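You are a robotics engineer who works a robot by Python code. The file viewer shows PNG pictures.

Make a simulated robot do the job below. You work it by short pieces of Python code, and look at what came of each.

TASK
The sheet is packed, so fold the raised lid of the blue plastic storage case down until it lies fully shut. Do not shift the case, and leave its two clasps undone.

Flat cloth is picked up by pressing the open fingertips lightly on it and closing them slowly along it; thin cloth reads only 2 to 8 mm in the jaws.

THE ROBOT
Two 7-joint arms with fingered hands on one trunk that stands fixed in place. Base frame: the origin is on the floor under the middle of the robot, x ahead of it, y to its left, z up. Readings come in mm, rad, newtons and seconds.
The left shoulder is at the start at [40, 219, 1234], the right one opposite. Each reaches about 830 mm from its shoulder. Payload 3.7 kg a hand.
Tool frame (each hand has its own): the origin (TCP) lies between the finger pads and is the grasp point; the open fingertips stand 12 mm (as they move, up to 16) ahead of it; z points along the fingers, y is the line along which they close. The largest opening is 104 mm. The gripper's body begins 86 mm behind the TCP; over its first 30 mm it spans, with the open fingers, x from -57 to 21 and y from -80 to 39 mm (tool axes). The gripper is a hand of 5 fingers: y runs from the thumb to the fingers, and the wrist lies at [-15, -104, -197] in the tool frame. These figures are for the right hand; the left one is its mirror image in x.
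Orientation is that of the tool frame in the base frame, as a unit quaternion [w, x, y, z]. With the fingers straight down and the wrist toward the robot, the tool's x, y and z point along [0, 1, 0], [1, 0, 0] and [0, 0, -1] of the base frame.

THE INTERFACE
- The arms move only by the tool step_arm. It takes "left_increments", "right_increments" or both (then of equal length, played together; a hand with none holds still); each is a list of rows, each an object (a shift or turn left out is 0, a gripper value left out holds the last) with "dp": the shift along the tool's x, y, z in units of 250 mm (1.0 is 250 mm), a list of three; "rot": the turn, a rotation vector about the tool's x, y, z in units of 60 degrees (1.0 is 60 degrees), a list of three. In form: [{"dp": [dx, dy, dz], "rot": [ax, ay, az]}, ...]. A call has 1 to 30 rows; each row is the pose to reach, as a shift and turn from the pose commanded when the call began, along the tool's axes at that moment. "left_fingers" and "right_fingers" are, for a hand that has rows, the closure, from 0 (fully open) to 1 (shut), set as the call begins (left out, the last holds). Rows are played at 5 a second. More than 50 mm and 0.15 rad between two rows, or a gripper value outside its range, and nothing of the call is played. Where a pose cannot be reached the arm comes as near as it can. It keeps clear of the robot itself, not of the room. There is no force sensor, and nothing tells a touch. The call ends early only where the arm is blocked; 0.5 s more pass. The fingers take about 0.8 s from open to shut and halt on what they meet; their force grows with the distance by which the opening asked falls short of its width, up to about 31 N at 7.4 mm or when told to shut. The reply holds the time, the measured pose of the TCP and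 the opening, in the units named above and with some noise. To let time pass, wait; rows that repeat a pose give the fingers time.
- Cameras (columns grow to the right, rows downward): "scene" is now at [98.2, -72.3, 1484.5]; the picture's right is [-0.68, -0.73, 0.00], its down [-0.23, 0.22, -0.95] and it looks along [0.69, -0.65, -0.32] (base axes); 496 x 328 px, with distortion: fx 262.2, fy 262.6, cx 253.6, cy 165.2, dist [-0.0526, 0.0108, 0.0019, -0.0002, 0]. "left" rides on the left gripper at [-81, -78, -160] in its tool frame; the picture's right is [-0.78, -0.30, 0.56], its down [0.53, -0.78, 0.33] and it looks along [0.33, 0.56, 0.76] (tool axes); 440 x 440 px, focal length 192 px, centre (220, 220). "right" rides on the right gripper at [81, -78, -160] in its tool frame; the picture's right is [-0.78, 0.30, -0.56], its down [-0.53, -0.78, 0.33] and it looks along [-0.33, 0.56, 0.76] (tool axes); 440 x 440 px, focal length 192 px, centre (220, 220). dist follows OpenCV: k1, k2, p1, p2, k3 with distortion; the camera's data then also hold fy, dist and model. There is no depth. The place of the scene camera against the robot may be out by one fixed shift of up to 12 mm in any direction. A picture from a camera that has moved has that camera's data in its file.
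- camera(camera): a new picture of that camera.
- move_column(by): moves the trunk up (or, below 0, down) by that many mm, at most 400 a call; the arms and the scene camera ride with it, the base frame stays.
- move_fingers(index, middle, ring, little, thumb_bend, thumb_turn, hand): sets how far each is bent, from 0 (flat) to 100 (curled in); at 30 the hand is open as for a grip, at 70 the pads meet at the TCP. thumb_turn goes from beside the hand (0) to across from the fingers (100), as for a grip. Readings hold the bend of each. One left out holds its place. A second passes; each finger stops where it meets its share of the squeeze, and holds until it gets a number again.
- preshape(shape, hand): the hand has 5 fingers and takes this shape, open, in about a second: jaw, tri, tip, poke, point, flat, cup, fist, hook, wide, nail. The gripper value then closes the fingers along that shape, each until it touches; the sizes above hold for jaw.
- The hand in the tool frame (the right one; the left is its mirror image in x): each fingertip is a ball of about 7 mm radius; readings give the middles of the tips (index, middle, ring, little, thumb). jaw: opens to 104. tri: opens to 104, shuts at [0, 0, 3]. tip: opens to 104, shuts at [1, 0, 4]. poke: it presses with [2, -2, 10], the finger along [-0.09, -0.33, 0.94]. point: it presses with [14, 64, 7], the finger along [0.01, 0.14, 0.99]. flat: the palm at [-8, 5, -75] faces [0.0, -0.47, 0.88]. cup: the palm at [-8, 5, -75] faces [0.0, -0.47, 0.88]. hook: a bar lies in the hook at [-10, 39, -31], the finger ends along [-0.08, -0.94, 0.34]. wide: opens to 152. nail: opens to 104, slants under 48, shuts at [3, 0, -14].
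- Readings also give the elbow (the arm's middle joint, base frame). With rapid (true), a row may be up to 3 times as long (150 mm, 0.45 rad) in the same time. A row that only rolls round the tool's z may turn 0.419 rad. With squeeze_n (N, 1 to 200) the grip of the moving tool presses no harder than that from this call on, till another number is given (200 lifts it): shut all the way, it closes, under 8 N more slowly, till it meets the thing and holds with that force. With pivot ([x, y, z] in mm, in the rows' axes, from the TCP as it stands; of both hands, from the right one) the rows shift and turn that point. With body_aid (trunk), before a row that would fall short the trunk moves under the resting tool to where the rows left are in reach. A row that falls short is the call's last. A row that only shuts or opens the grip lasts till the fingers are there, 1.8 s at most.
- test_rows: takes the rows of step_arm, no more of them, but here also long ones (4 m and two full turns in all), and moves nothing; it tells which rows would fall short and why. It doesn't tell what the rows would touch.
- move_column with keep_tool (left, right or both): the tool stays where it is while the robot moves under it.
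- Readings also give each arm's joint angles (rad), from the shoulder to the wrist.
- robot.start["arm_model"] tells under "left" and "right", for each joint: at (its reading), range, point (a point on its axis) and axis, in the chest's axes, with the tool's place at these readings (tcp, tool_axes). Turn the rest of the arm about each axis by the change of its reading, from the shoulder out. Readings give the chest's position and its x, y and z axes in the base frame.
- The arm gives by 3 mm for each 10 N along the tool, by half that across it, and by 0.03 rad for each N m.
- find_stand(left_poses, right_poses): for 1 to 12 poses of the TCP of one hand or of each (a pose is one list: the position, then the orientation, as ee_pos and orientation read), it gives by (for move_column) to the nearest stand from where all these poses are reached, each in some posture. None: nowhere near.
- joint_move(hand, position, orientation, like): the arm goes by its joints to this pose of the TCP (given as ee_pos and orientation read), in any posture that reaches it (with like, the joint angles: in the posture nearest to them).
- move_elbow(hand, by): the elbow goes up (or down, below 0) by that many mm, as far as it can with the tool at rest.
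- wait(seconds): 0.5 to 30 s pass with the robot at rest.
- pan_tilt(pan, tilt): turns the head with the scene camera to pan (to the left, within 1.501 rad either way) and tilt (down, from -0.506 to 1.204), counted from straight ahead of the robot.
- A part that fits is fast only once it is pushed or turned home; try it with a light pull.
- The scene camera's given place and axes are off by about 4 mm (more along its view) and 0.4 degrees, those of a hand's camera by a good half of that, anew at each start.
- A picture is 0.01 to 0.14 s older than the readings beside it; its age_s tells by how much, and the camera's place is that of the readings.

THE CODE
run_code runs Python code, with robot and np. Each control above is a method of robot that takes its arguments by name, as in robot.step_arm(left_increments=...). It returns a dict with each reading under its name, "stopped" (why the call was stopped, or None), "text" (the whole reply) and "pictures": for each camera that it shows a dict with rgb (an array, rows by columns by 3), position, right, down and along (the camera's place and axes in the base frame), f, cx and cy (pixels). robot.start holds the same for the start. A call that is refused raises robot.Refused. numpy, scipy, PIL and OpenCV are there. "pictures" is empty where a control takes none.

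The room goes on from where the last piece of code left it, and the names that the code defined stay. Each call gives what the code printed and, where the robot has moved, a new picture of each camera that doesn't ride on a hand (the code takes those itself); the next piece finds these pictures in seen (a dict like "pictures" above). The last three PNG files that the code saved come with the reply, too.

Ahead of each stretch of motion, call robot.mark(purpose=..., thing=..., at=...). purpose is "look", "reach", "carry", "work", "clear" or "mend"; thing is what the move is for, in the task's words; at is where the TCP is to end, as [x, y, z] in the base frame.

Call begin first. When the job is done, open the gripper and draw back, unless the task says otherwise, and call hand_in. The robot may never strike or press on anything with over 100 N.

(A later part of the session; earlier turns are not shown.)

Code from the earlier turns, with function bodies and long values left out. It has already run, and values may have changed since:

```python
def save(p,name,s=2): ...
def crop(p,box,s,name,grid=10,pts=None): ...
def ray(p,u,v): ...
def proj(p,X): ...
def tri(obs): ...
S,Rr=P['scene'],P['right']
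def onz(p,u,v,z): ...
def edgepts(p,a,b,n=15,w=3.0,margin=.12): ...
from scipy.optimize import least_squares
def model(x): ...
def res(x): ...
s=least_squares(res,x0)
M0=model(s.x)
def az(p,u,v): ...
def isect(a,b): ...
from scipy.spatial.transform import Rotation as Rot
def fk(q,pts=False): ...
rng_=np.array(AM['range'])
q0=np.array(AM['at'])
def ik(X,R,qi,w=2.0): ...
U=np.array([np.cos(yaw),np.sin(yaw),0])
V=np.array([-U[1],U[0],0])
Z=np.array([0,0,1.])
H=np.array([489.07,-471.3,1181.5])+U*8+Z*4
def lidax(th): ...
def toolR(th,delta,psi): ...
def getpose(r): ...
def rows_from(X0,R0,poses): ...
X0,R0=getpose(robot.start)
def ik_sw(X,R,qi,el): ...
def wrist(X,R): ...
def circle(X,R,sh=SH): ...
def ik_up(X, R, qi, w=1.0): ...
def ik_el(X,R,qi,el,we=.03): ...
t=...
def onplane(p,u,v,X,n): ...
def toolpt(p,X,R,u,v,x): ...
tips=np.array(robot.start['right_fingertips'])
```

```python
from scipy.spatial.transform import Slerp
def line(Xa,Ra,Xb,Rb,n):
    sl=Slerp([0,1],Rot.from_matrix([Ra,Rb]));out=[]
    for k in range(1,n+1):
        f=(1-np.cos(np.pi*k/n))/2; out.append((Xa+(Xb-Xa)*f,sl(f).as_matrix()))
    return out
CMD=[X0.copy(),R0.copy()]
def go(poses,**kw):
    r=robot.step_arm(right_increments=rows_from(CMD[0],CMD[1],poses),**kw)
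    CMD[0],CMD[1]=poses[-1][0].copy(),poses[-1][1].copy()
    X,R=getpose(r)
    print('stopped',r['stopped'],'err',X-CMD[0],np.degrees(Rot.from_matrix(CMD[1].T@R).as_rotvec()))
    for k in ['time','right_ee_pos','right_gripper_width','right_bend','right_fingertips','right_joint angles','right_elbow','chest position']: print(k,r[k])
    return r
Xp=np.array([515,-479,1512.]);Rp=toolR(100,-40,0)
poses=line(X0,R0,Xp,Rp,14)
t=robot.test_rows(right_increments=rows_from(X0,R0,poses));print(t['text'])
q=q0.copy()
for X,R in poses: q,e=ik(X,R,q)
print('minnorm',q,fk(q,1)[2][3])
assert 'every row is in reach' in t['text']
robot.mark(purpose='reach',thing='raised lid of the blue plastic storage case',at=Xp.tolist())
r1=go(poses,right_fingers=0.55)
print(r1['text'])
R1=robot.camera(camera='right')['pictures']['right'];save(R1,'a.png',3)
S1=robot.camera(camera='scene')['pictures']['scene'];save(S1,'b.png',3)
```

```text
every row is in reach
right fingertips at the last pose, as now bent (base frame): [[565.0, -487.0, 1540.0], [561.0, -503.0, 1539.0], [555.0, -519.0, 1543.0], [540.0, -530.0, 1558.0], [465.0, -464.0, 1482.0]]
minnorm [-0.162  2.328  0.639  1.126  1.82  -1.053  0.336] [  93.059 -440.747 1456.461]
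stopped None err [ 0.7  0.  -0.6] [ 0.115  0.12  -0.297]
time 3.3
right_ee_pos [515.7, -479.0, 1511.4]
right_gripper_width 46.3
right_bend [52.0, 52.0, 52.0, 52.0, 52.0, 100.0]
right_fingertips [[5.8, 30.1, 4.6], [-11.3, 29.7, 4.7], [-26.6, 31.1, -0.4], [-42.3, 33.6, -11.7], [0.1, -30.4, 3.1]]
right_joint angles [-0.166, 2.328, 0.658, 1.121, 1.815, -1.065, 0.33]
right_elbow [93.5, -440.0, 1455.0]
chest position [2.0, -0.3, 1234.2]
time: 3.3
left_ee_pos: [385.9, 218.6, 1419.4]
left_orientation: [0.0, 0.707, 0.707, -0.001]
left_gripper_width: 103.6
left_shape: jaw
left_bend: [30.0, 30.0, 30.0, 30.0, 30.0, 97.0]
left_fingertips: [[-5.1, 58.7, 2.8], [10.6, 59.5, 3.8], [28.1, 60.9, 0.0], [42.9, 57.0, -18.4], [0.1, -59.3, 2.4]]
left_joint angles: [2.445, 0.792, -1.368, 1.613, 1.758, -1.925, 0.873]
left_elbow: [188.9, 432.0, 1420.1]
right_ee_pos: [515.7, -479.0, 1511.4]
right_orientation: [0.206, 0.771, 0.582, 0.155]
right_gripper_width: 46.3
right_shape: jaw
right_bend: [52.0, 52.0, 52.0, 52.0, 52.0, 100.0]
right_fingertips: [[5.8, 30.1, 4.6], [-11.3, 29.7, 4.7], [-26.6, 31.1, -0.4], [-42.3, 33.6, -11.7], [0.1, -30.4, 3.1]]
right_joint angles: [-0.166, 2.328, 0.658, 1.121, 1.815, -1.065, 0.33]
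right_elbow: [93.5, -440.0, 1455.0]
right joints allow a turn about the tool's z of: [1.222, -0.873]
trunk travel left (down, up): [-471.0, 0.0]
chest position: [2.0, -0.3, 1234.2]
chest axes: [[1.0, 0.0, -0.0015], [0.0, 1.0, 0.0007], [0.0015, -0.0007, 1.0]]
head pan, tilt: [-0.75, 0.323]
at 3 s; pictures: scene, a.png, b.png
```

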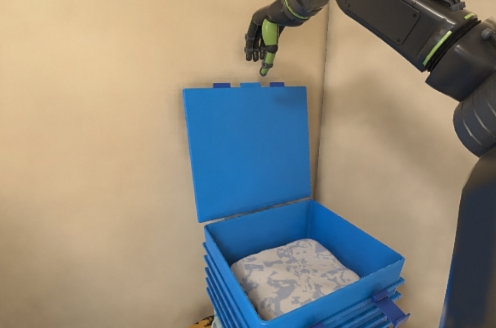

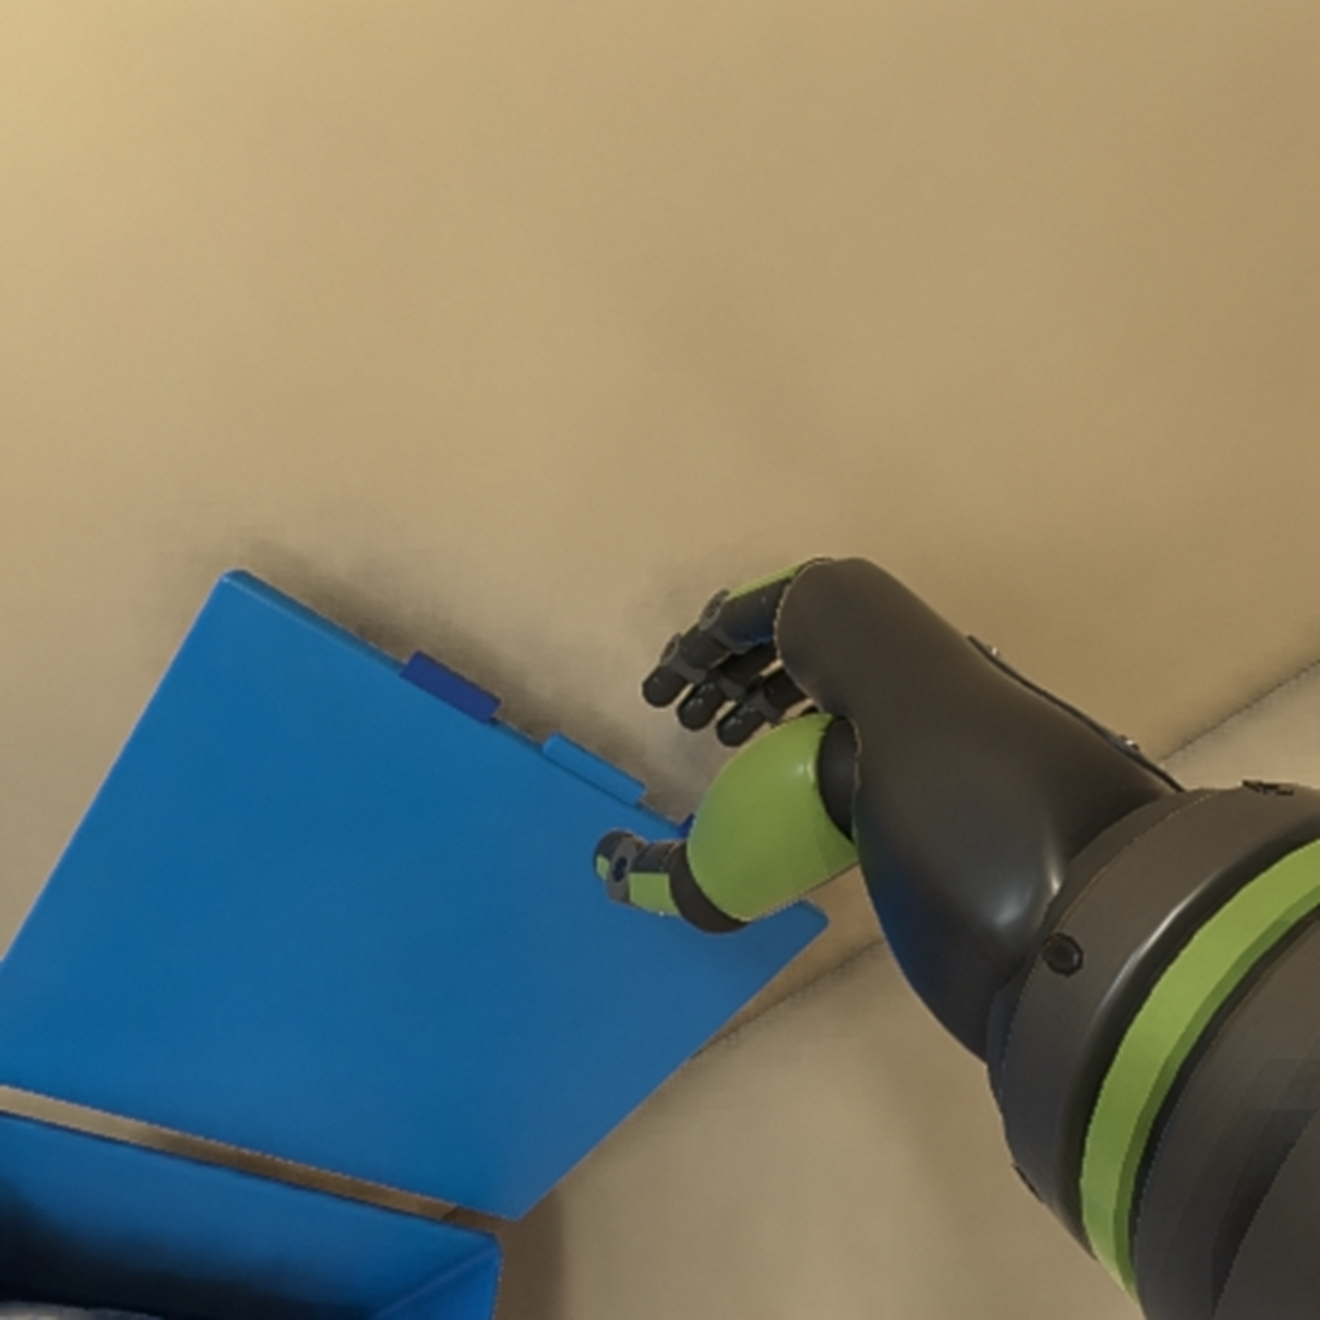

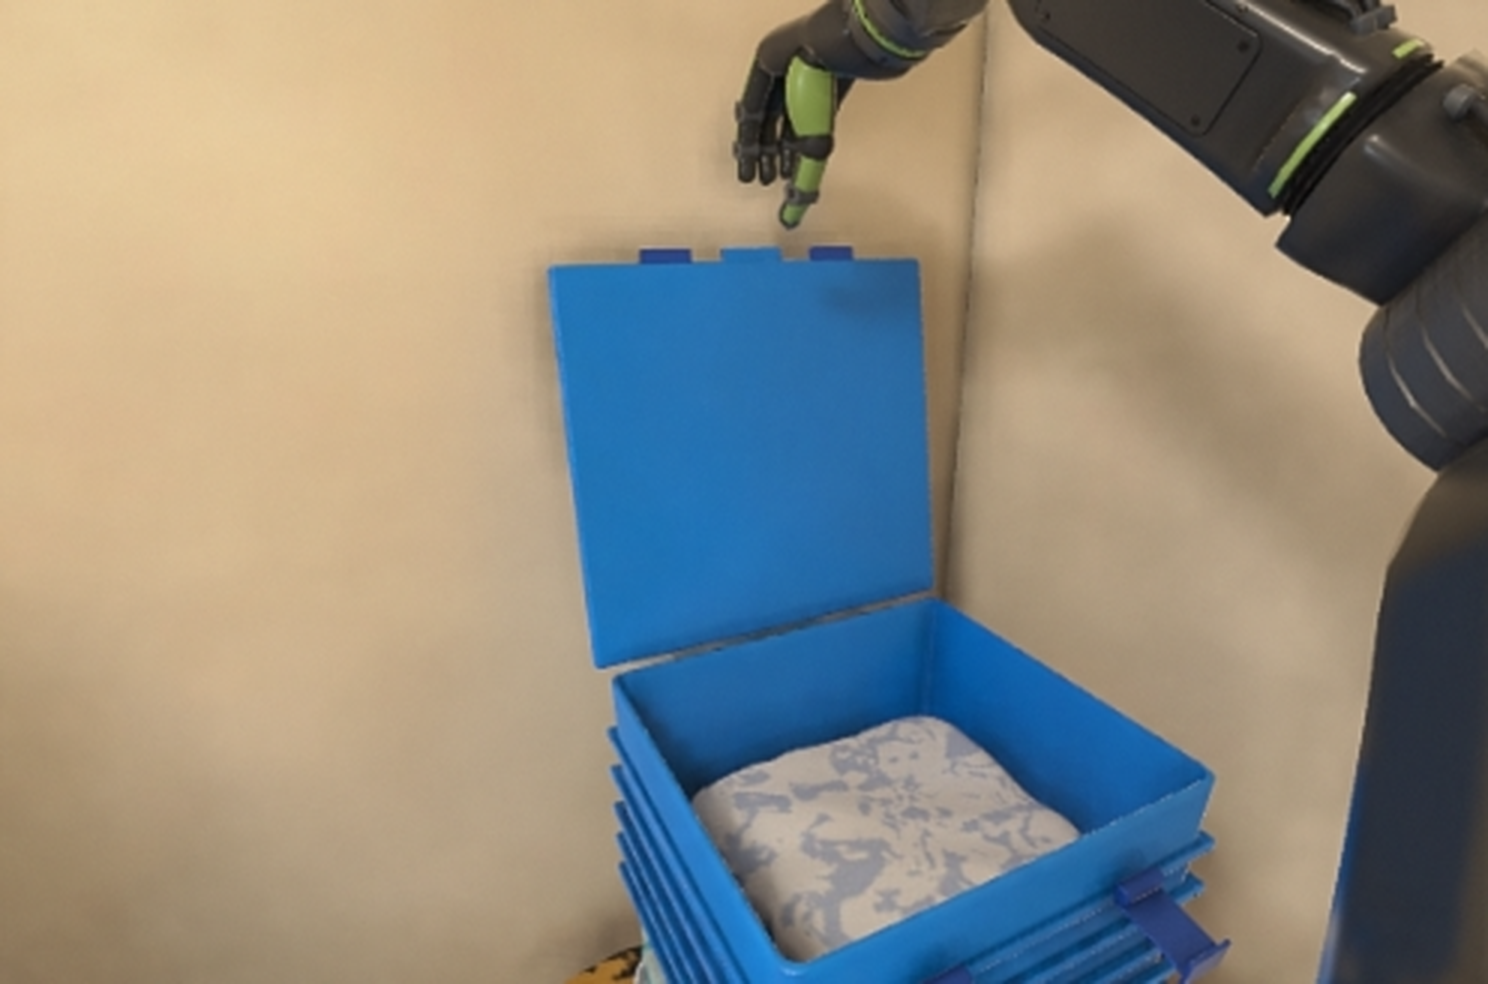

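```python
X1,RR1=getpose(r1); tips1=np.array(r1['right_fingertips']); T1=(RR1@tips1.T).T+X1
print(T1,proj(R1,T1),proj(S1,T1))
crop(R1,(60,175,290,320),6,'a.png',10,proj(R1,np.r_[T1,[M0[k] for k in M0]]))
crop(R1,(0,310,240,440),6,'b.png',10,proj(R1,np.r_[T1,[M0[k] for k in M0]]))
crop(S1,(230,10,300,100),12,'c.png',10,proj(S1,T1))
```

```text
[[ 544.594 -481.199 1522.405]
 [ 539.619 -497.563 1522.132]
 [ 534.148 -511.908 1527.263]
 [ 526.515 -526.049 1538.318]
 [ 491.862 -472.113 1493.565]] [[218.33  228.812]
 [229.977 236.963]
 [243.163 241.524]
 [260.386 244.089]
 [204.509 283.82 ]] [[251.296  59.323]
 [258.353  59.691]
 [264.78   57.411]
 [271.814  52.258]
 [265.615  72.956]]
at 3 s; pictures: a.png, b.png, c.png
```

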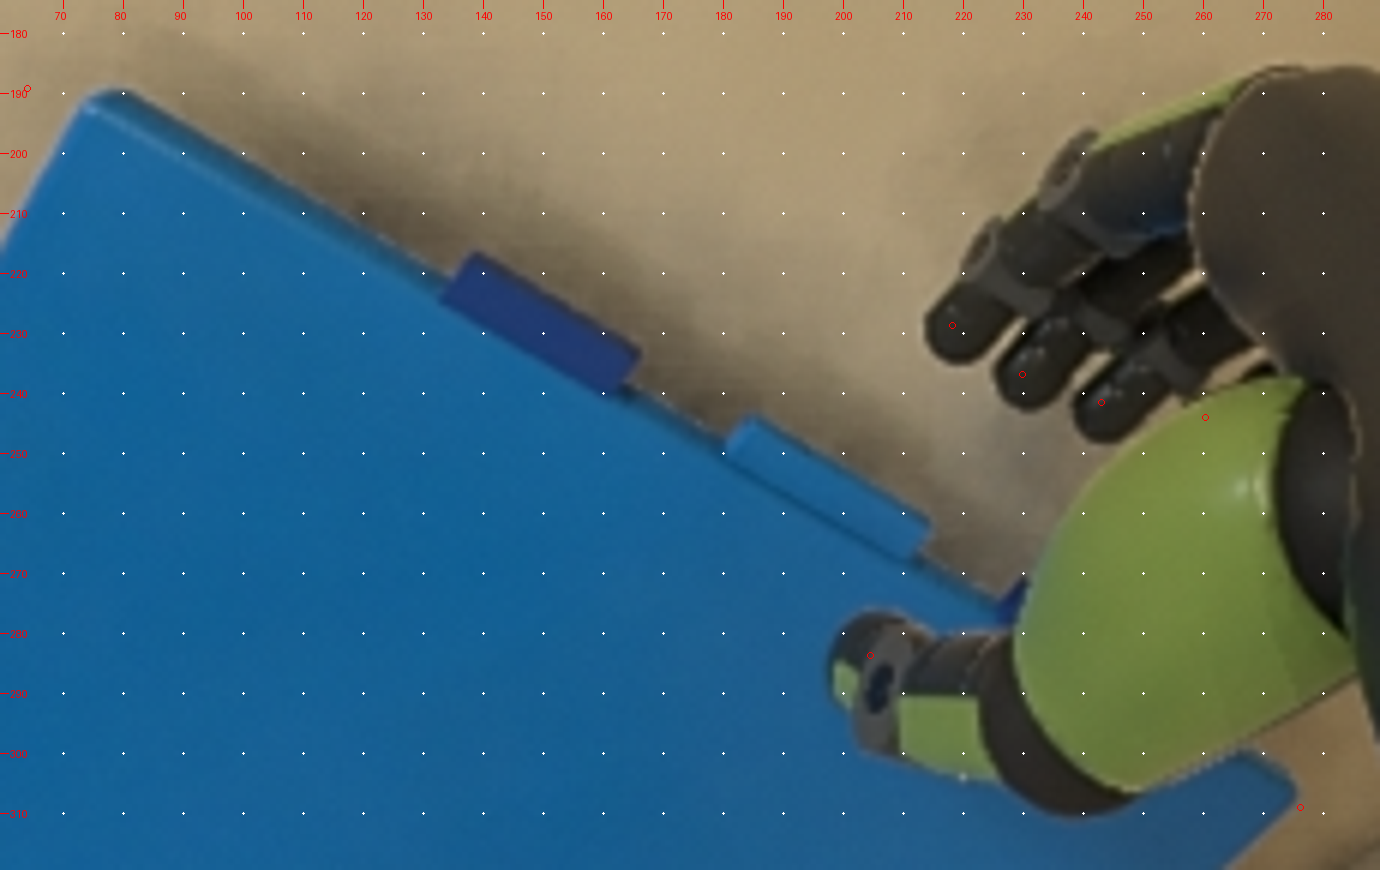

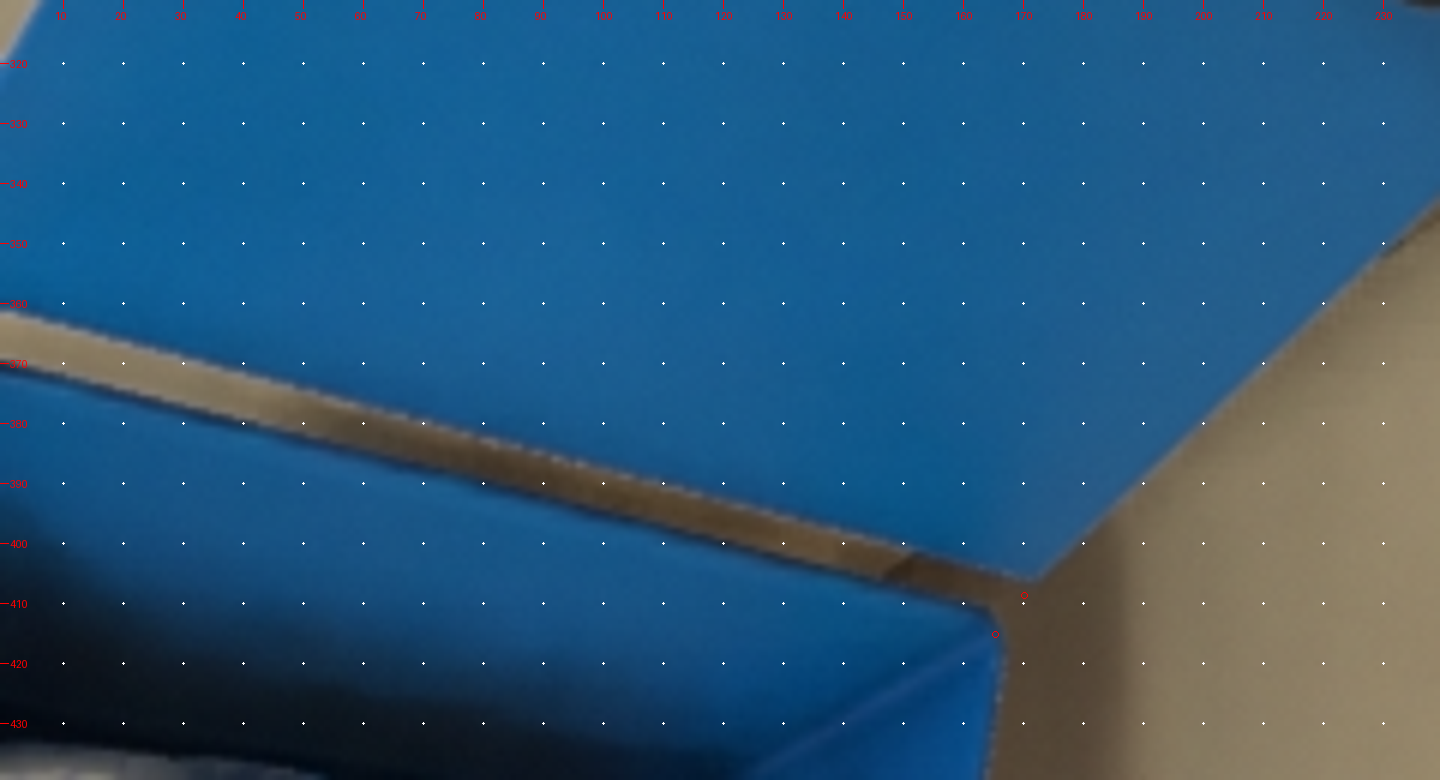

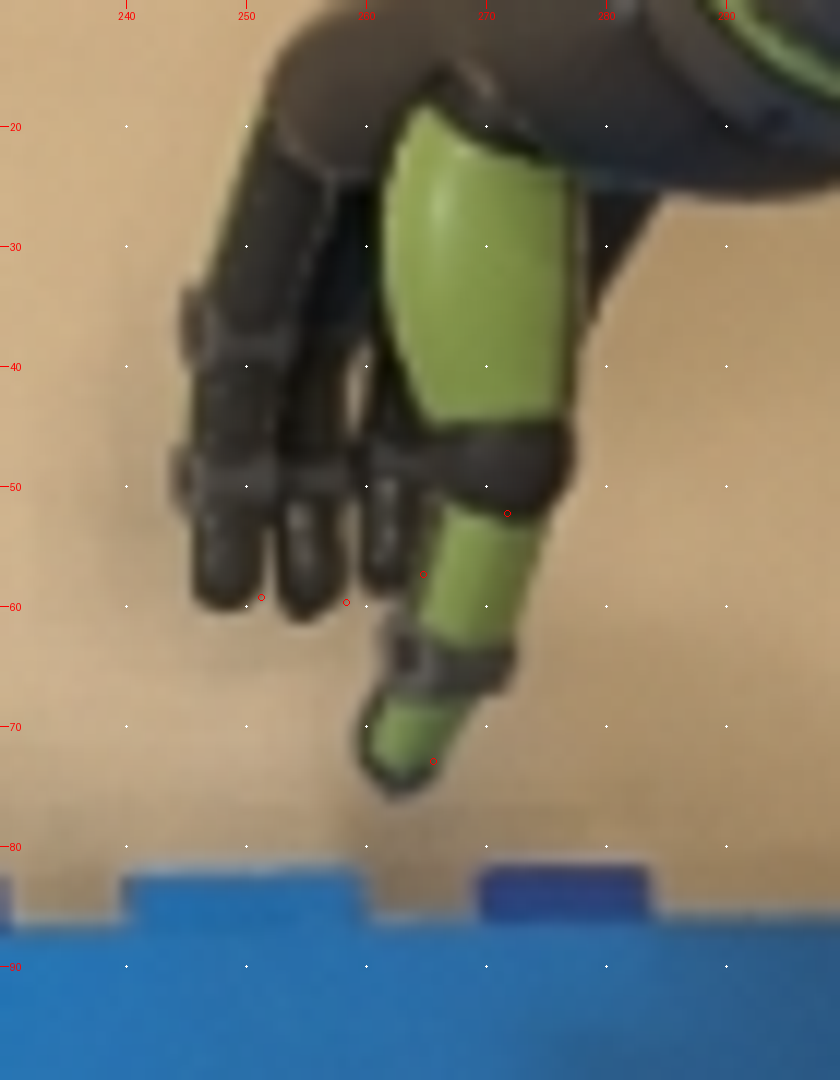

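```python
def corr(p,dp,dr):
    q=dict(p); Rm=Rot.from_rotvec(dr).as_matrix()
    q['position']=np.array(p['position'])+dp
    for k in ['right','down','along']: q[k]=Rm@np.array(p[k])
    return q
def corr_hand(p,c):
    B=np.c_[p['right'],p['down'],p['along']]; return corr(p,B@c[:3],B@c[3:]/1000)
def model2(x):
    m=model(x); cx,cy,h,yaw,W,D,ang,L,ho,hz,Wl,tw,th,tn,c1,c2,ch,cn,t=x[:19]
    u=np.array([np.cos(yaw),np.sin(yaw),0]); v=np.array([-u[1],u[0],0])
    r=-u*np.cos(ang)+Z*np.sin(ang); n=u*np.sin(ang)+Z*np.cos(ang); T=(m['lTL']+m['lTR'])/2
    m.update(tabL=T+v*tw/2+r*th+n*tn,tabR=T-v*tw/2+r*th+n*tn,tabL0=T+v*tw/2+n*tn,tabR0=T-v*tw/2+n*tn,cLL=T+v*c2+r*ch+n*cn,cLR=T+v*c1+r*ch+n*cn,cRL=T-v*c1+r*ch+n*cn,cRR=T-v*c2+r*ch+n*cn,lTLb=m['lTL']+n*t,T=T)
    m.update(t0=T1[0],t1=T1[1],t2=T1[2],t4=T1[4]); return m
obs2=[('S','BL',(203.3,225)),('S','BR',(310.5,198.3)),('S','FR',(404.5,257)),('S','FL',(262.5,324.5)),('S','lBL',(198.7,222.5)),('S','lBR',(310.5,195.5)),('S','lTL',(184,88.7)),('S','lTR',(305.3,86.2)),
('S','tabL',(240.3,82.6)),('S','tabR',(259.5,82.4)),('S','cLL',(213.2,82.8)),('S','cLR',(229.6,82.6)),('S','cRL',(269.3,82.3)),('S','cRR',(283.3,82.2)),
('S1','t0',(248.4,57.4)),('S1','t1',(255.1,58.2)),('S1','t2',(262.0,56.2)),('S1','t4',(262.8,72.3)),
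('R0','BL',(194.5,200)),('R0','FL',(134.5,255.5)),('R0','lBL',(196,197)),('R0','lTL',(257.5,141)),('R0','cLL',(276.5,158.3)),('R0','cLR',(284.3,168.7)),('R0','tabL',(291.5,177.2)),('R0','tabR',(301.5,190)),
('R1','lTL',(73.8,191.2)),('R1','lTLb',(79.5,188.3)),('R1','lTR',(276.3,306.8)),('R1','lBR',(172,406.6)),('R1','BR',(167,411.3)),('R1','cLL',(137.8,217.3)),('R1','cLR',(166,234)),('R1','tabL',(184.3,244.3)),('R1','tabR',(214.5,262.3)),('R1','tabL0',(180,250)),('R1','tabR0',(211,267.3)),
('R1','t0',(219.3,229.3)),('R1','t1',(231,237.2)),('R1','t2',(243.8,242.7))]
def cams(x):
    c=x[19:25];d=x[25:31]
    return dict(S=corr(S,c[:3],c[3:]/1000),S1=corr(S1,c[:3],c[3:]/1000),R0=corr_hand(Rr,d),R1=corr_hand(R1,d))
def res2(x):
    m=model2(x);C=cams(x);o=[]
    for c,k,uv in obs2: o+=list(proj(C[c],m[k])[0]-uv)
    return np.r_[o,x[19:22]/7*.6,x[22:25]/5*.6,x[25:28]/2*.6,x[28:31]/3*.6]
x0=np.r_[s.x[:11],50,11,3,50,90,11,2,10,np.zeros(12)]
s2=least_squares(res2,x0,loss='soft_l1'); x=s2.x
print(dict(zip('cx cy h yaw W D ang L ho hz Wl tw th tn c1 c2 ch cn t'.split(),x[:19].round(3))),np.degrees(x[[3,6]]),x[19:]); print(np.abs(s2.fun).max(),s2.fun.std())
M=model2(x);C=cams(x)
for k in M: print(k,M[k])
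for sa in [(327.8,5),(322,100),(316,180)]:
    for rb in [(389,254),(439,221),(234,352),(290,315)]:
        print(isect(az(C['S'],*sa),az(C['R1'],*rb)),end=' ')
    print()
for n,a,xx in [('thumbIP',(206,289),9),('thumbMCP',(233,296),4),('idxDIP',(223.5,215.5),13),('idxPIP',(237,203),14)]:
    print(n,toolpt(C['R1'],X1,RR1,*a,xx))
```

```text
{'cx': np.float64(494.518), 'cy': np.float64(-477.308), 'h': np.float64(1172.965), 'yaw': np.float64(-0.289), 'W': np.float64(295.988), 'D': np.float64(276.254), 'ang': np.float64(1.75), 'L': np.float64(288.429), 'ho': np.float64(6.855), 'hz': np.float64(4.722), 'Wl': np.float64(306.969), 'tw': np.float64(48.539), 'th': np.float64(9.927), 'tn': np.float64(3.837), 'c1': np.float64(51.143), 'c2': np.float64(88.172), 'ch': np.float64(10.287), 'cn': np.float64(1.578), 't': np.float64(11.338)} [-16.585 100.252] [-6.273  0.603 -1.256  3.368  1.394 -3.294 -1.974 -1.44  -2.079 -3.249  4.91   1.135]
0.9819999499206749 0.35093143716475017
BL [ 536.762 -335.471 1172.965]
BR [ 452.274 -619.144 1172.965]
FL [ 272.001 -256.616 1172.965]
FR [ 187.514 -540.29  1172.965]
lBL [ 544.899 -332.166 1177.687]
lBR [ 457.277 -626.363 1177.687]
lTL [ 594.095 -346.818 1461.512]
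lTR [ 506.473 -641.016 1461.512]
tabL [ 562.524 -472.239 1470.597]
tabR [ 548.669 -518.759 1470.597]
tabL0 [ 560.831 -471.735 1460.829]
tabR0 [ 546.976 -518.255 1460.829]
cLL [ 578.695 -410.379 1471.354]
cLR [ 568.125 -445.867 1471.354]
cRL [ 538.928 -543.898 1471.354]
cRR [ 528.359 -579.387 1471.354]
lTLb [ 604.788 -350.003 1459.494]
T [ 550.284 -493.917 1461.512]
t0 [ 544.594 -481.199 1522.405]
t1 [ 539.619 -497.563 1522.132]
t2 [ 534.148 -511.908 1527.263]
t4 [ 491.862 -472.113 1493.565]
[ 515.557 -734.653] [ 519.156 -740.285] [ 512.568 -729.975] [ 518.61  -739.431] 
[ 517.88  -741.902] [ 521.568 -747.705] [ 514.817 -737.082] [ 521.009 -746.825] 
[ 518.453 -743.692] [ 522.164 -749.538] [ 515.372 -738.837] [ 521.602 -748.652] 
thumbIP [  9.    -40.151 -17.542]
thumbMCP [  4.    -44.817 -49.335]
idxDIP [13.    38.995 -9.046]
idxPIP [ 14.     44.555 -31.097]
at 3 s; pictures: none, as the robot has not moved
```

```python
def setmodel(x):
    global U,V,H,CB,Dd,Ww,LL
    yaw=x[3];U=np.array([np.cos(yaw),np.sin(yaw),0]);V=np.array([-U[1],U[0],0]);CB=np.array(x[:3]);H=CB+U*x[8]+Z*x[9];Ww,Dd,LL=x[4],x[5],x[7]
setmodel(x)
def boxd(p,lo,hi): return np.linalg.norm(np.maximum(0,np.maximum(np.array(lo)-p,p-np.array(hi))),axis=-1)
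def clear(J):
    pts=np.r_[np.linspace(J[1],J[3],8),np.linspace(J[3],J[5],8)]
    p=np.c_[(pts-CB)@U,(pts-CB)@V,pts[:,2]]
    B=[((-Dd-10,-Ww/2-10,950),(0,Ww/2+10,1190)),((-Dd-62,-90,1110),(-Dd,-50,1155)),((-Dd-62,50,1110),(-Dd,90,1155)),((-Dd-65,-180,860),(0,180,960)),((-Dd-130,-240,0),(0,250,870))]
    return min(boxd(p,*b).min() for b in B)
def jac(q):
    X,R=fk(q);Jm=np.zeros((6,7))
    for i in range(7):
        d=q.copy();d[i]+=1e-5;x_,r_=fk(d);Jm[:3,i]=(x_-X)/1e-5;Jm[3:,i]=Rot.from_matrix(r_@R.T).as_rotvec()/1e-5*200
    return X,R,Jm
def mn(X,R,q,mg=.03):
    q=q.copy()
    for it in range(4):
        x_,r_,Jm=jac(q);e=np.r_[X-x_,200*Rot.from_matrix(R@r_.T).as_rotvec()]
        if np.linalg.norm(e)<.2: break
        free=np.ones(7,bool);dq=np.zeros(7)
        for _ in range(3):
            dq[free]=np.linalg.pinv(Jm[:,free],1e-3)@(e-Jm[:,~free]@dq[~free])
            bad=free&((q+dq>rng_[:,1]-mg)|(q+dq<rng_[:,0]+mg))
            if not bad.any():break
            dq[bad]=(np.clip(q+dq,rng_[:,0]+mg,rng_[:,1]-mg)-q)[bad];free&=~bad
        q=q+dq
    x_,r_=fk(q);return q,np.linalg.norm(X-x_)
def cage(th,phi,psi,sv=0,rr=281,nn=5):
    r,n=lidax(th);R=toolR(th,phi-th,psi);o=(R@tips1.T).T
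    a,b=o[4]@r,(o[0]@r+o[1]@r)/2; m=(a+b)/2+np.sqrt(((a-b)/2)**2+9)
    w=np.clip((100-th)/50,0,1)
    return H+r*(rr-m)+n*nn+V*(sv-w*(o[4]@V)),R
def sim(fun,q,ths,verbose=False):
    c=1e9;em=0;xm=1e9
    for th in ths:
        X,R=fun(th);q,e=mn(X,R,q);J=fk(q,1)[2];cc=clear(J);c=min(c,cc);em=max(em,e);xm=min(xm,J[3][0])
        if verbose and th%10==0: print('  ',th,q.round(2),J[3].round(),J[5].round(),round(cc),round(e,1))
    return q,c,em,xm
q1=np.array(r1['right_joint angles'])
import itertools
for sv,pe,pm,psi_e,pw in itertools.product([0],[45,55],[45,60,75],[35,50],[.5,1,2]):
    fun=lambda th:cage(th,np.interp(th,[0,50,100],[pe,pm,58]),psi_e*((100-th)/100)**pw,sv)
    q,c,em,xm=sim(fun,q1,np.arange(100,-1,-5.));print(sv,pe,pm,psi_e,pw,'clear',round(c),'err',round(em,1),'xmin',round(xm),q.round(2),fk(q,1)[2][3].round())
```

```text
0 45 45 35 0.5 clear 6 err 0.1 xmin 28 [ 0.25  0.49  1.51  2.41  1.76 -1.98 -0.17] [ 109. -386.  974.]
0 45 45 35 1 clear 7 err 0.1 xmin 21 [ 0.25  0.49  1.51  2.41  1.76 -1.98 -0.17] [ 109. -386.  974.]
0 45 45 35 2 clear 13 err 0.1 xmin 14 [ 0.25  0.49  1.51  2.41  1.76 -1.98 -0.17] [ 110. -386.  974.]
0 45 45 50 0.5 clear 6 err 0.1 xmin 33 [ 0.23  0.54  1.42  2.24  1.93 -1.98 -0.26] [ 102. -399.  981.]
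0 45 45 50 1 clear 1 err 0.1 xmin 23 [ 0.23  0.54  1.42  2.24  1.93 -1.98 -0.26] [ 102. -399.  981.]
0 45 45 50 2 clear 6 err 0.1 xmin 15 [ 0.23  0.54  1.42  2.24  1.93 -1.98 -0.26] [ 103. -399.  981.]
0 45 60 35 0.5 clear 22 err 0.0 xmin 25 [ 0.25  0.49  1.51  2.41  1.76 -1.98 -0.17] [ 109. -386.  974.]
0 45 60 35 1 clear 27 err 0.1 xmin 15 [ 0.25  0.49  1.51  2.41  1.76 -1.98 -0.17] [ 110. -386.  974.]
0 45 60 35 2 clear 37 err 0.1 xmin 6 [ 0.25  0.49  1.51  2.41  1.76 -1.98 -0.17] [ 110. -386.  974.]
0 45 60 50 0.5 clear 12 err 0.0 xmin 32 [ 0.23  0.54  1.42  2.24  1.93 -1.98 -0.26] [ 102. -399.  981.]
0 45 60 50 1 clear 14 err 0.1 xmin 20 [ 0.23  0.54  1.42  2.24  1.93 -1.98 -0.26] [ 103. -399.  981.]
0 45 60 50 2 clear 26 err 0.1 xmin 8 [ 0.23  0.54  1.42  2.24  1.93 -1.98 -0.26] [ 103. -399.  981.]
0 45 75 35 0.5 clear 39 err 0.0 xmin 25 [ 0.25  0.49  1.51  2.41  1.76 -1.98 -0.17] [ 110. -386.  974.]
0 45 75 35 1 clear 44 err 0.1 xmin 15 [ 0.25  0.49  1.51  2.41  1.76 -1.98 -0.17] [ 110. -386.  974.]
0 45 75 35 2 clear 48 err 0.2 xmin 5 [ 0.25  0.49  1.51  2.41  1.76 -1.98 -0.17] [ 110. -386.  974.]
0 45 75 50 0.5 clear 24 err 0.0 xmin 33 [ 0.23  0.54  1.42  2.24  1.93 -1.98 -0.26] [ 103. -399.  981.]
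0 45 75 50 1 clear 29 err 0.0 xmin 21 [ 0.23  0.54  1.42  2.24  1.93 -1.98 -0.26] [ 103. -399.  981.]
0 45 75 50 2 clear 38 err 0.2 xmin 8 [ 0.23  0.54  1.42  2.24  1.93 -1.98 -0.26] [ 103. -399.  981.]
0 55 45 35 0.5 clear 16 err 0.1 xmin 28 [ 0.17  0.63  1.41  2.41  1.73 -1.98 -0.07] [  86. -422.  995.]
0 55 45 35 1 clear 12 err 0.1 xmin 21 [ 0.17  0.63  1.41  2.41  1.73 -1.98 -0.07] [  87. -422.  995.]
0 55 45 35 2 clear 20 err 0.1 xmin 14 [ 0.17  0.63  1.41  2.41  1.73 -1.98 -0.07] [  87. -422.  995.]
0 55 45 50 0.5 clear 8 err 0.1 xmin 33 [ 0.16  0.67  1.34  2.25  1.9  -1.98 -0.2 ] [  84. -430. 1002.]
0 55 45 50 1 clear 8 err 0.1 xmin 23 [ 0.17  0.67  1.34  2.25  1.9  -1.98 -0.2 ] [  85. -430. 1002.]
0 55 45 50 2 clear 10 err 0.1 xmin 15 [ 0.17  0.67  1.34  2.25  1.9  -1.98 -0.2 ] [  85. -430. 1002.]
0 55 60 35 0.5 clear 27 err 0.0 xmin 25 [ 0.17  0.63  1.41  2.41  1.73 -1.98 -0.07] [  87. -422.  995.]
0 55 60 35 1 clear 33 err 0.0 xmin 15 [ 0.17  0.63  1.41  2.41  1.73 -1.98 -0.07] [  87. -422.  995.]
0 55 60 35 2 clear 49 err 0.1 xmin 6 [ 0.18  0.63  1.41  2.41  1.73 -1.98 -0.07] [  87. -422.  995.]
0 55 60 50 0.5 clear 24 err 0.0 xmin 32 [ 0.17  0.67  1.34  2.25  1.9  -1.98 -0.2 ] [  85. -430. 1002.]
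0 55 60 50 1 clear 17 err 0.0 xmin 20 [ 0.17  0.67  1.34  2.25  1.9  -1.98 -0.2 ] [  85. -430. 1002.]
0 55 60 50 2 clear 37 err 0.1 xmin 8 [ 0.17  0.67  1.34  2.25  1.9  -1.98 -0.2 ] [  85. -430. 1002.]
0 55 75 35 0.5 clear 46 err 0.0 xmin 25 [ 0.17  0.63  1.41  2.41  1.73 -1.98 -0.07] [  87. -422.  995.]
0 55 75 35 1 clear 54 err 0.1 xmin 15 [ 0.18  0.63  1.41  2.41  1.73 -1.98 -0.07] [  87. -422.  995.]
0 55 75 35 2 clear 59 err 0.1 xmin 5 [ 0.18  0.63  1.41  2.41  1.73 -1.98 -0.07] [  87. -422.  995.]
0 55 75 50 0.5 clear 34 err 0.0 xmin 33 [ 0.17  0.67  1.34  2.25  1.9  -1.98 -0.2 ] [  85. -430. 1002.]
0 55 75 50 1 clear 37 err 0.0 xmin 21 [ 0.17  0.67  1.34  2.25  1.9  -1.98 -0.2 ] [  85. -430. 1002.]
0 55 75 50 2 clear 47 err 0.1 xmin 8 [ 0.17  0.67  1.34  2.25  1.9  -1.98 -0.2 ] [  85. -430. 1002.]
at 3 s; pictures: none, as the robot has not moved
```

```python
def swivel(q,dz,mg=.03):
    q=q.copy();X,R,J=fk(q,1);z0=J[3][2];zl=z0
    for it in range(300):
        _,_,Jm=jac(q);nv=np.linalg.svd(Jm)[2][-1]
        g=(fk(q+nv*1e-3,1)[2][3][2]-zl)*np.sign(dz); qn=q+nv*np.sign(g)*.03
        if (qn>rng_[:,1]-mg).any() or (qn<rng_[:,0]+mg).any():break
        qn,_=mn(X,R,qn);z=fk(qn,1)[2][3][2]
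        if (z-zl)*np.sign(dz)<0.02:break
        q=qn;zl=z
        if abs(z-z0)>=abs(dz):break
    return q,zl-z0
for thm,dz,pw in itertools.product([70,55,40],[50,90,140],[1,2]):
    fun=lambda th:cage(th,np.interp(th,[0,50,100],[52,62,58]),38*((100-th)/100)**pw,0)
    q,c0,_,_=sim(fun,q1,np.arange(100,thm-1,-5.));q,dd=swivel(q,dz);e0=fk(q,1)[2][3].round()
    q,c,em,xm=sim(fun,q,np.arange(thm,-1,-5.));print(thm,dz,pw,round(dd),e0,'clear',round(c0),round(c),'err',round(em,1),'xmin',round(xm),q.round(2),fk(q,1)[2][3].round())
```

```text
70 50 1 50 [ -29. -478. 1405.] clear 187 142 err 0.0 xmin -173 [ 2.08  2.51 -1.49  2.38  2.19 -0.97 -0.54] [-173. -422. 1117.]
70 50 2 50 [ -31. -463. 1426.] clear 187 142 err 0.1 xmin -173 [ 2.1   2.51 -1.49  2.38  2.17 -0.98 -0.53] [-170. -422. 1113.]
70 90 1 90 [ -50. -440. 1445.] clear 187 142 err 0.0 xmin -188 [ 1.96  2.52 -1.47  2.38  2.27 -0.88 -0.62] [-188. -419. 1144.]
70 90 2 91 [ -51. -416. 1467.] clear 187 142 err 0.0 xmin -192 [ 1.98  2.52 -1.47  2.38  2.26 -0.89 -0.61] [-186. -420. 1140.]
70 140 1 119 [ -57. -405. 1473.] clear 187 142 err 0.1 xmin -199 [ 1.85  2.53 -1.45  2.38  2.36 -0.81 -0.71] [-199. -417. 1170.]
70 140 2 100 [ -54. -404. 1476.] clear 187 142 err 0.1 xmin -196 [ 1.94  2.52 -1.46  2.38  2.28 -0.87 -0.64] [-190. -419. 1148.]
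55 50 1 52 [ -44. -513. 1319.] clear 148 142 err 0.0 xmin -169 [ 2.11  2.51 -1.49  2.38  2.17 -0.99 -0.52] [-169. -422. 1111.]
55 50 2 50 [ -56. -499. 1350.] clear 178 142 err 0.0 xmin -166 [ 2.15  2.51 -1.5   2.38  2.15 -1.01 -0.5 ] [-164. -423. 1104.]
55 90 1 93 [ -83. -484. 1359.] clear 148 142 err 0.1 xmin -180 [ 2.03  2.51 -1.48  2.38  2.22 -0.93 -0.57] [-180. -421. 1128.]
55 90 2 93 [ -94. -460. 1393.] clear 178 142 err 0.1 xmin -181 [ 2.05  2.51 -1.48  2.38  2.21 -0.95 -0.56] [-177. -421. 1124.]
55 140 1 142 [-111. -438. 1408.] clear 148 142 err 0.0 xmin -195 [ 1.89  2.53 -1.45  2.38  2.32 -0.84 -0.67] [-195. -418. 1159.]
55 140 2 139 [-115. -406. 1439.] clear 178 142 err 0.1 xmin -199 [ 1.92  2.52 -1.46  2.38  2.3  -0.86 -0.65] [-192. -419. 1153.]
40 50 1 39 [ -31. -527. 1212.] clear 44 138 err 0.0 xmin -134 [-0.81  0.64  1.61  2.38  2.06 -1.16 -0.41] [-134. -425. 1068.]
40 50 2 31 [ -12. -532. 1223.] clear 66 137 err 0.1 xmin -129 [-0.78  0.64  1.6   2.38  2.04 -1.18 -0.4 ] [-129. -425. 1063.]
40 90 1 39 [ -31. -527. 1212.] clear 44 138 err 0.0 xmin -134 [-0.81  0.64  1.61  2.38  2.06 -1.16 -0.41] [-134. -425. 1068.]
40 90 2 31 [ -12. -532. 1223.] clear 66 137 err 0.1 xmin -129 [-0.78  0.64  1.6   2.38  2.04 -1.18 -0.4 ] [-129. -425. 1063.]
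40 140 1 39 [ -31. -527. 1212.] clear 44 138 err 0.0 xmin -134 [-0.81  0.64  1.61  2.38  2.06 -1.16 -0.41] [-134. -425. 1068.]
40 140 2 31 [ -12. -532. 1223.] clear 66 137 err 0.1 xmin -129 [-0.78  0.64  1.6   2.38  2.04 -1.18 -0.4 ] [-129. -425. 1063.]
at 3 s; pictures: none, as the robot has not moved
```

```python
Ttop=M['T']; Rg=toolR(100,-42,0); og=(Rg@tips1.T).T
Xg=Ttop+U*19.5; Xg[2]=1474; Xg=Xg-((og[0]+og[1])/2); Xg=Xg+V*((Ttop-Xg-og[4])@V)
print(Xg,[( (Xg+o-Ttop)@U,(Xg+o-Ttop)@V,(Xg+o)[2]) for o in og])
Xa=CMD[0].copy(); ctrl=np.array([Xg[0],Xg[1],Xa[2]-8]); sl=Slerp([0,1],Rot.from_matrix([CMD[1],Rg]))
poses=[]
for f in [.12,.33,.56,.76,.91,1.]:
    poses.append(((1-f)**2*Xa+2*f*(1-f)*ctrl+f*f*Xg,sl(f).as_matrix()))
robot.mark(purpose='reach',thing='raised lid of the blue plastic storage case',at=Xg.tolist())
r2=go(poses)
R2=robot.camera(camera='right')['pictures']['right'];S2=robot.camera(camera='scene')['pictures']['scene']
R2c=corr_hand(R2,x[25:31])
crop(R2,(120,170,300,320),7,'a.png',10,proj(R2c,np.array([M[k] for k in ['tabL','tabR','tabL0','tabR0','cLL','cLR']])))
crop(S2,(200,30,320,130),9,'b.png',10)
```

```text
[ 542.281 -491.638 1462.099] [(np.float64(19.643113656019583), np.float64(5.699999999999975), np.float64(1474.1483862576545)), (np.float64(19.356886343980296), np.float64(-11.399999999999991), np.float64(1473.8516137423455)), (np.float64(17.841565431010018), np.float64(-26.70000000000001), np.float64(1478.9185460026697)), (np.float64(13.97359798556588), np.float64(-42.39999999999994), np.float64(1489.8262876498204)), (np.float64(-32.45867505779398), np.float64(-5.647157068057978e-15), np.float64(1443.3603429157802))]
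stopped None err [ 0.019  0.238 -2.299] [ 0.235  0.112 -0.15 ]
time 5.0
right_ee_pos [542.3, -491.4, 1459.8]
right_gripper_width 46.3
right_bend [52.0, 52.0, 52.0, 52.0, 52.0, 100.0]
right_fingertips [[5.8, 30.1, 4.6], [-11.3, 29.7, 4.7], [-26.6, 31.1, -0.4], [-42.3, 33.6, -11.7], [0.1, -30.4, 3.1]]
right_joint angles [-0.187, 2.244, 0.592, 1.262, 1.698, -0.916, 0.445]
right_elbow [96.3, -458.9, 1435.2]
chest position [2.1, -0.4, 1234.2]
at 5 s; pictures: scene, a.png, b.png
```

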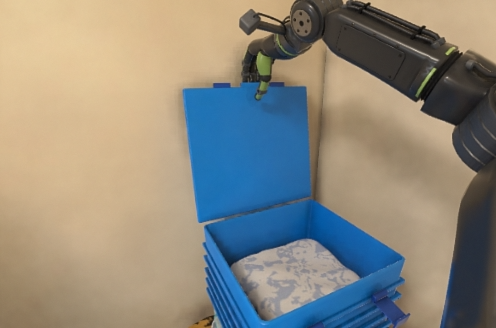

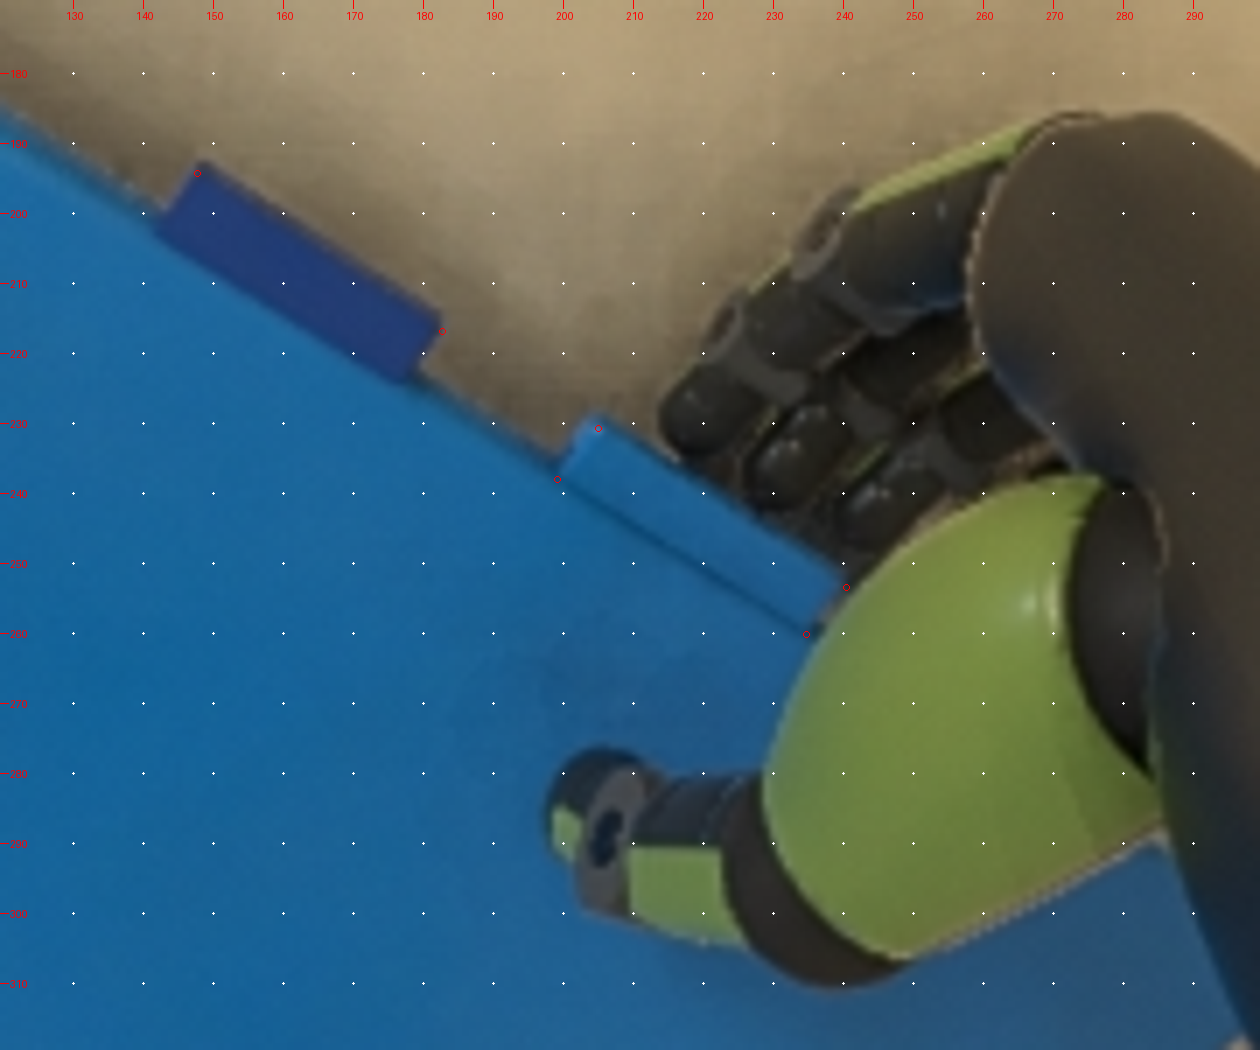

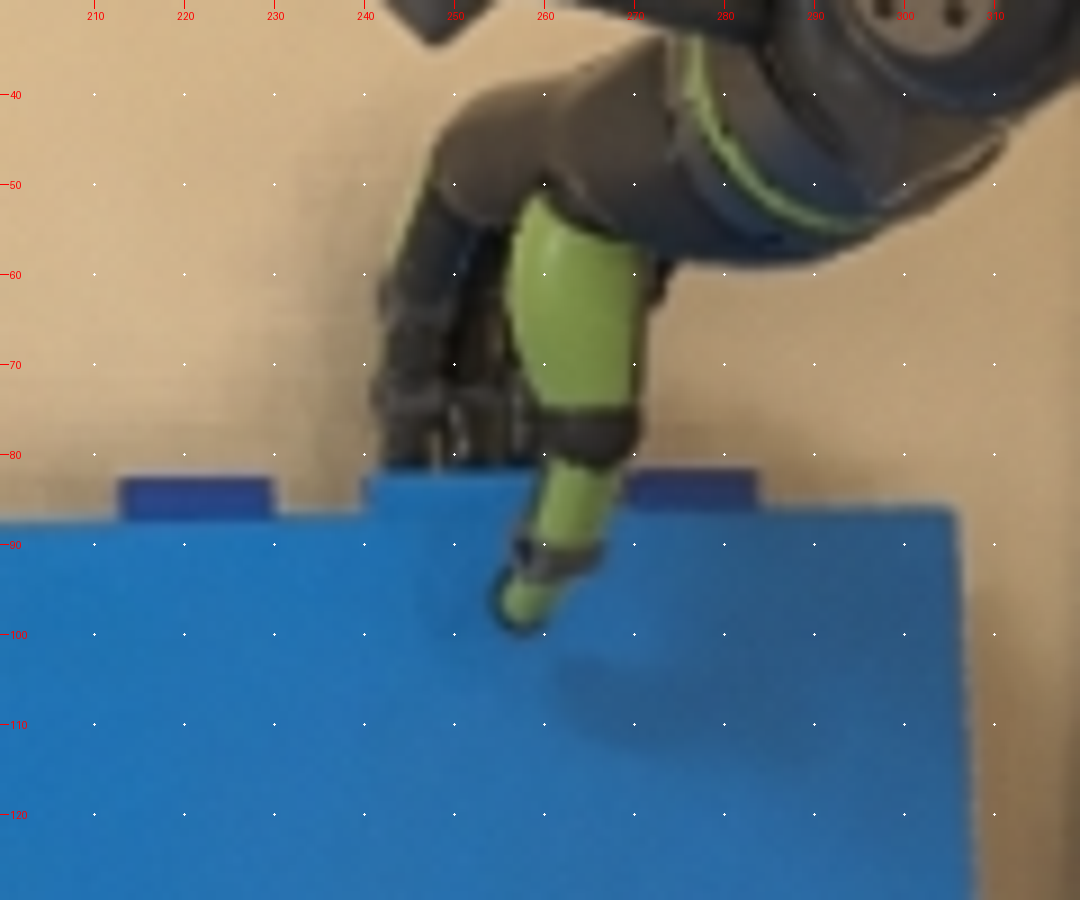

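```python
def prof(th,rr=281):
    return cage(th,np.interp(th,[0,50,100],[52,62,58]),38*max(0,(100-th)/100)**2,0,rr)
poses=[prof(th,rr) for th,rr in [(97.7,293),(97.3,287),(96.3,283),(94.5,281),(92,281),(89,281),(85.5,281),(82,281),(78.5,281),(75,281),(72,281),(70,281)]]
for X,R in poses[:4]:
    t_=X+R@tips1[0]; print(X,(t_-Ttop)@U,t_[2])
t=robot.test_rows(right_increments=rows_from(*CMD,poses));assert 'every row is in reach' in t['text']
robot.mark(purpose='work',thing='raised lid of the blue plastic storage case',at=poses[-1][0].tolist())
r3=go(poses)
R3=robot.camera(camera='right')['pictures']['right'];S3=robot.camera(camera='scene')['pictures']['scene']
save(R3,'a.png',3);save(S3,'b.png',3)
```

```text
[ 541.447 -491.29  1451.839] 18.78306162891653 1463.8008269639856
[ 538.904 -490.534 1446.368] 16.137220680616444 1458.315027964459
[ 534.035 -489.086 1443.528] 11.07384147962492 1455.4378239788748
[ 525.931 -486.68  1443.376] 2.6501661168002983 1455.221733656414
stopped None err [-0.276  0.326 -0.82 ] [-0.237 -0.186  0.342]
time 8.1
right_ee_pos [413.5, -453.3, 1441.5]
right_gripper_width 47.0
right_bend [52.0, 52.0, 52.0, 52.0, 51.0, 100.0]
right_fingertips [[6.5, 30.1, 3.5], [-10.9, 30.4, 4.2], [-26.6, 31.1, -0.4], [-42.3, 33.6, -11.7], [0.4, -31.9, 2.7]]
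right_joint angles [0.318, 2.005, 0.478, 1.733, 1.587, -1.23, 0.628]
right_elbow [10.8, -503.3, 1377.0]
chest position [0.7, -1.4, 1234.4]
at 8 s; pictures: scene, a.png, b.png
```

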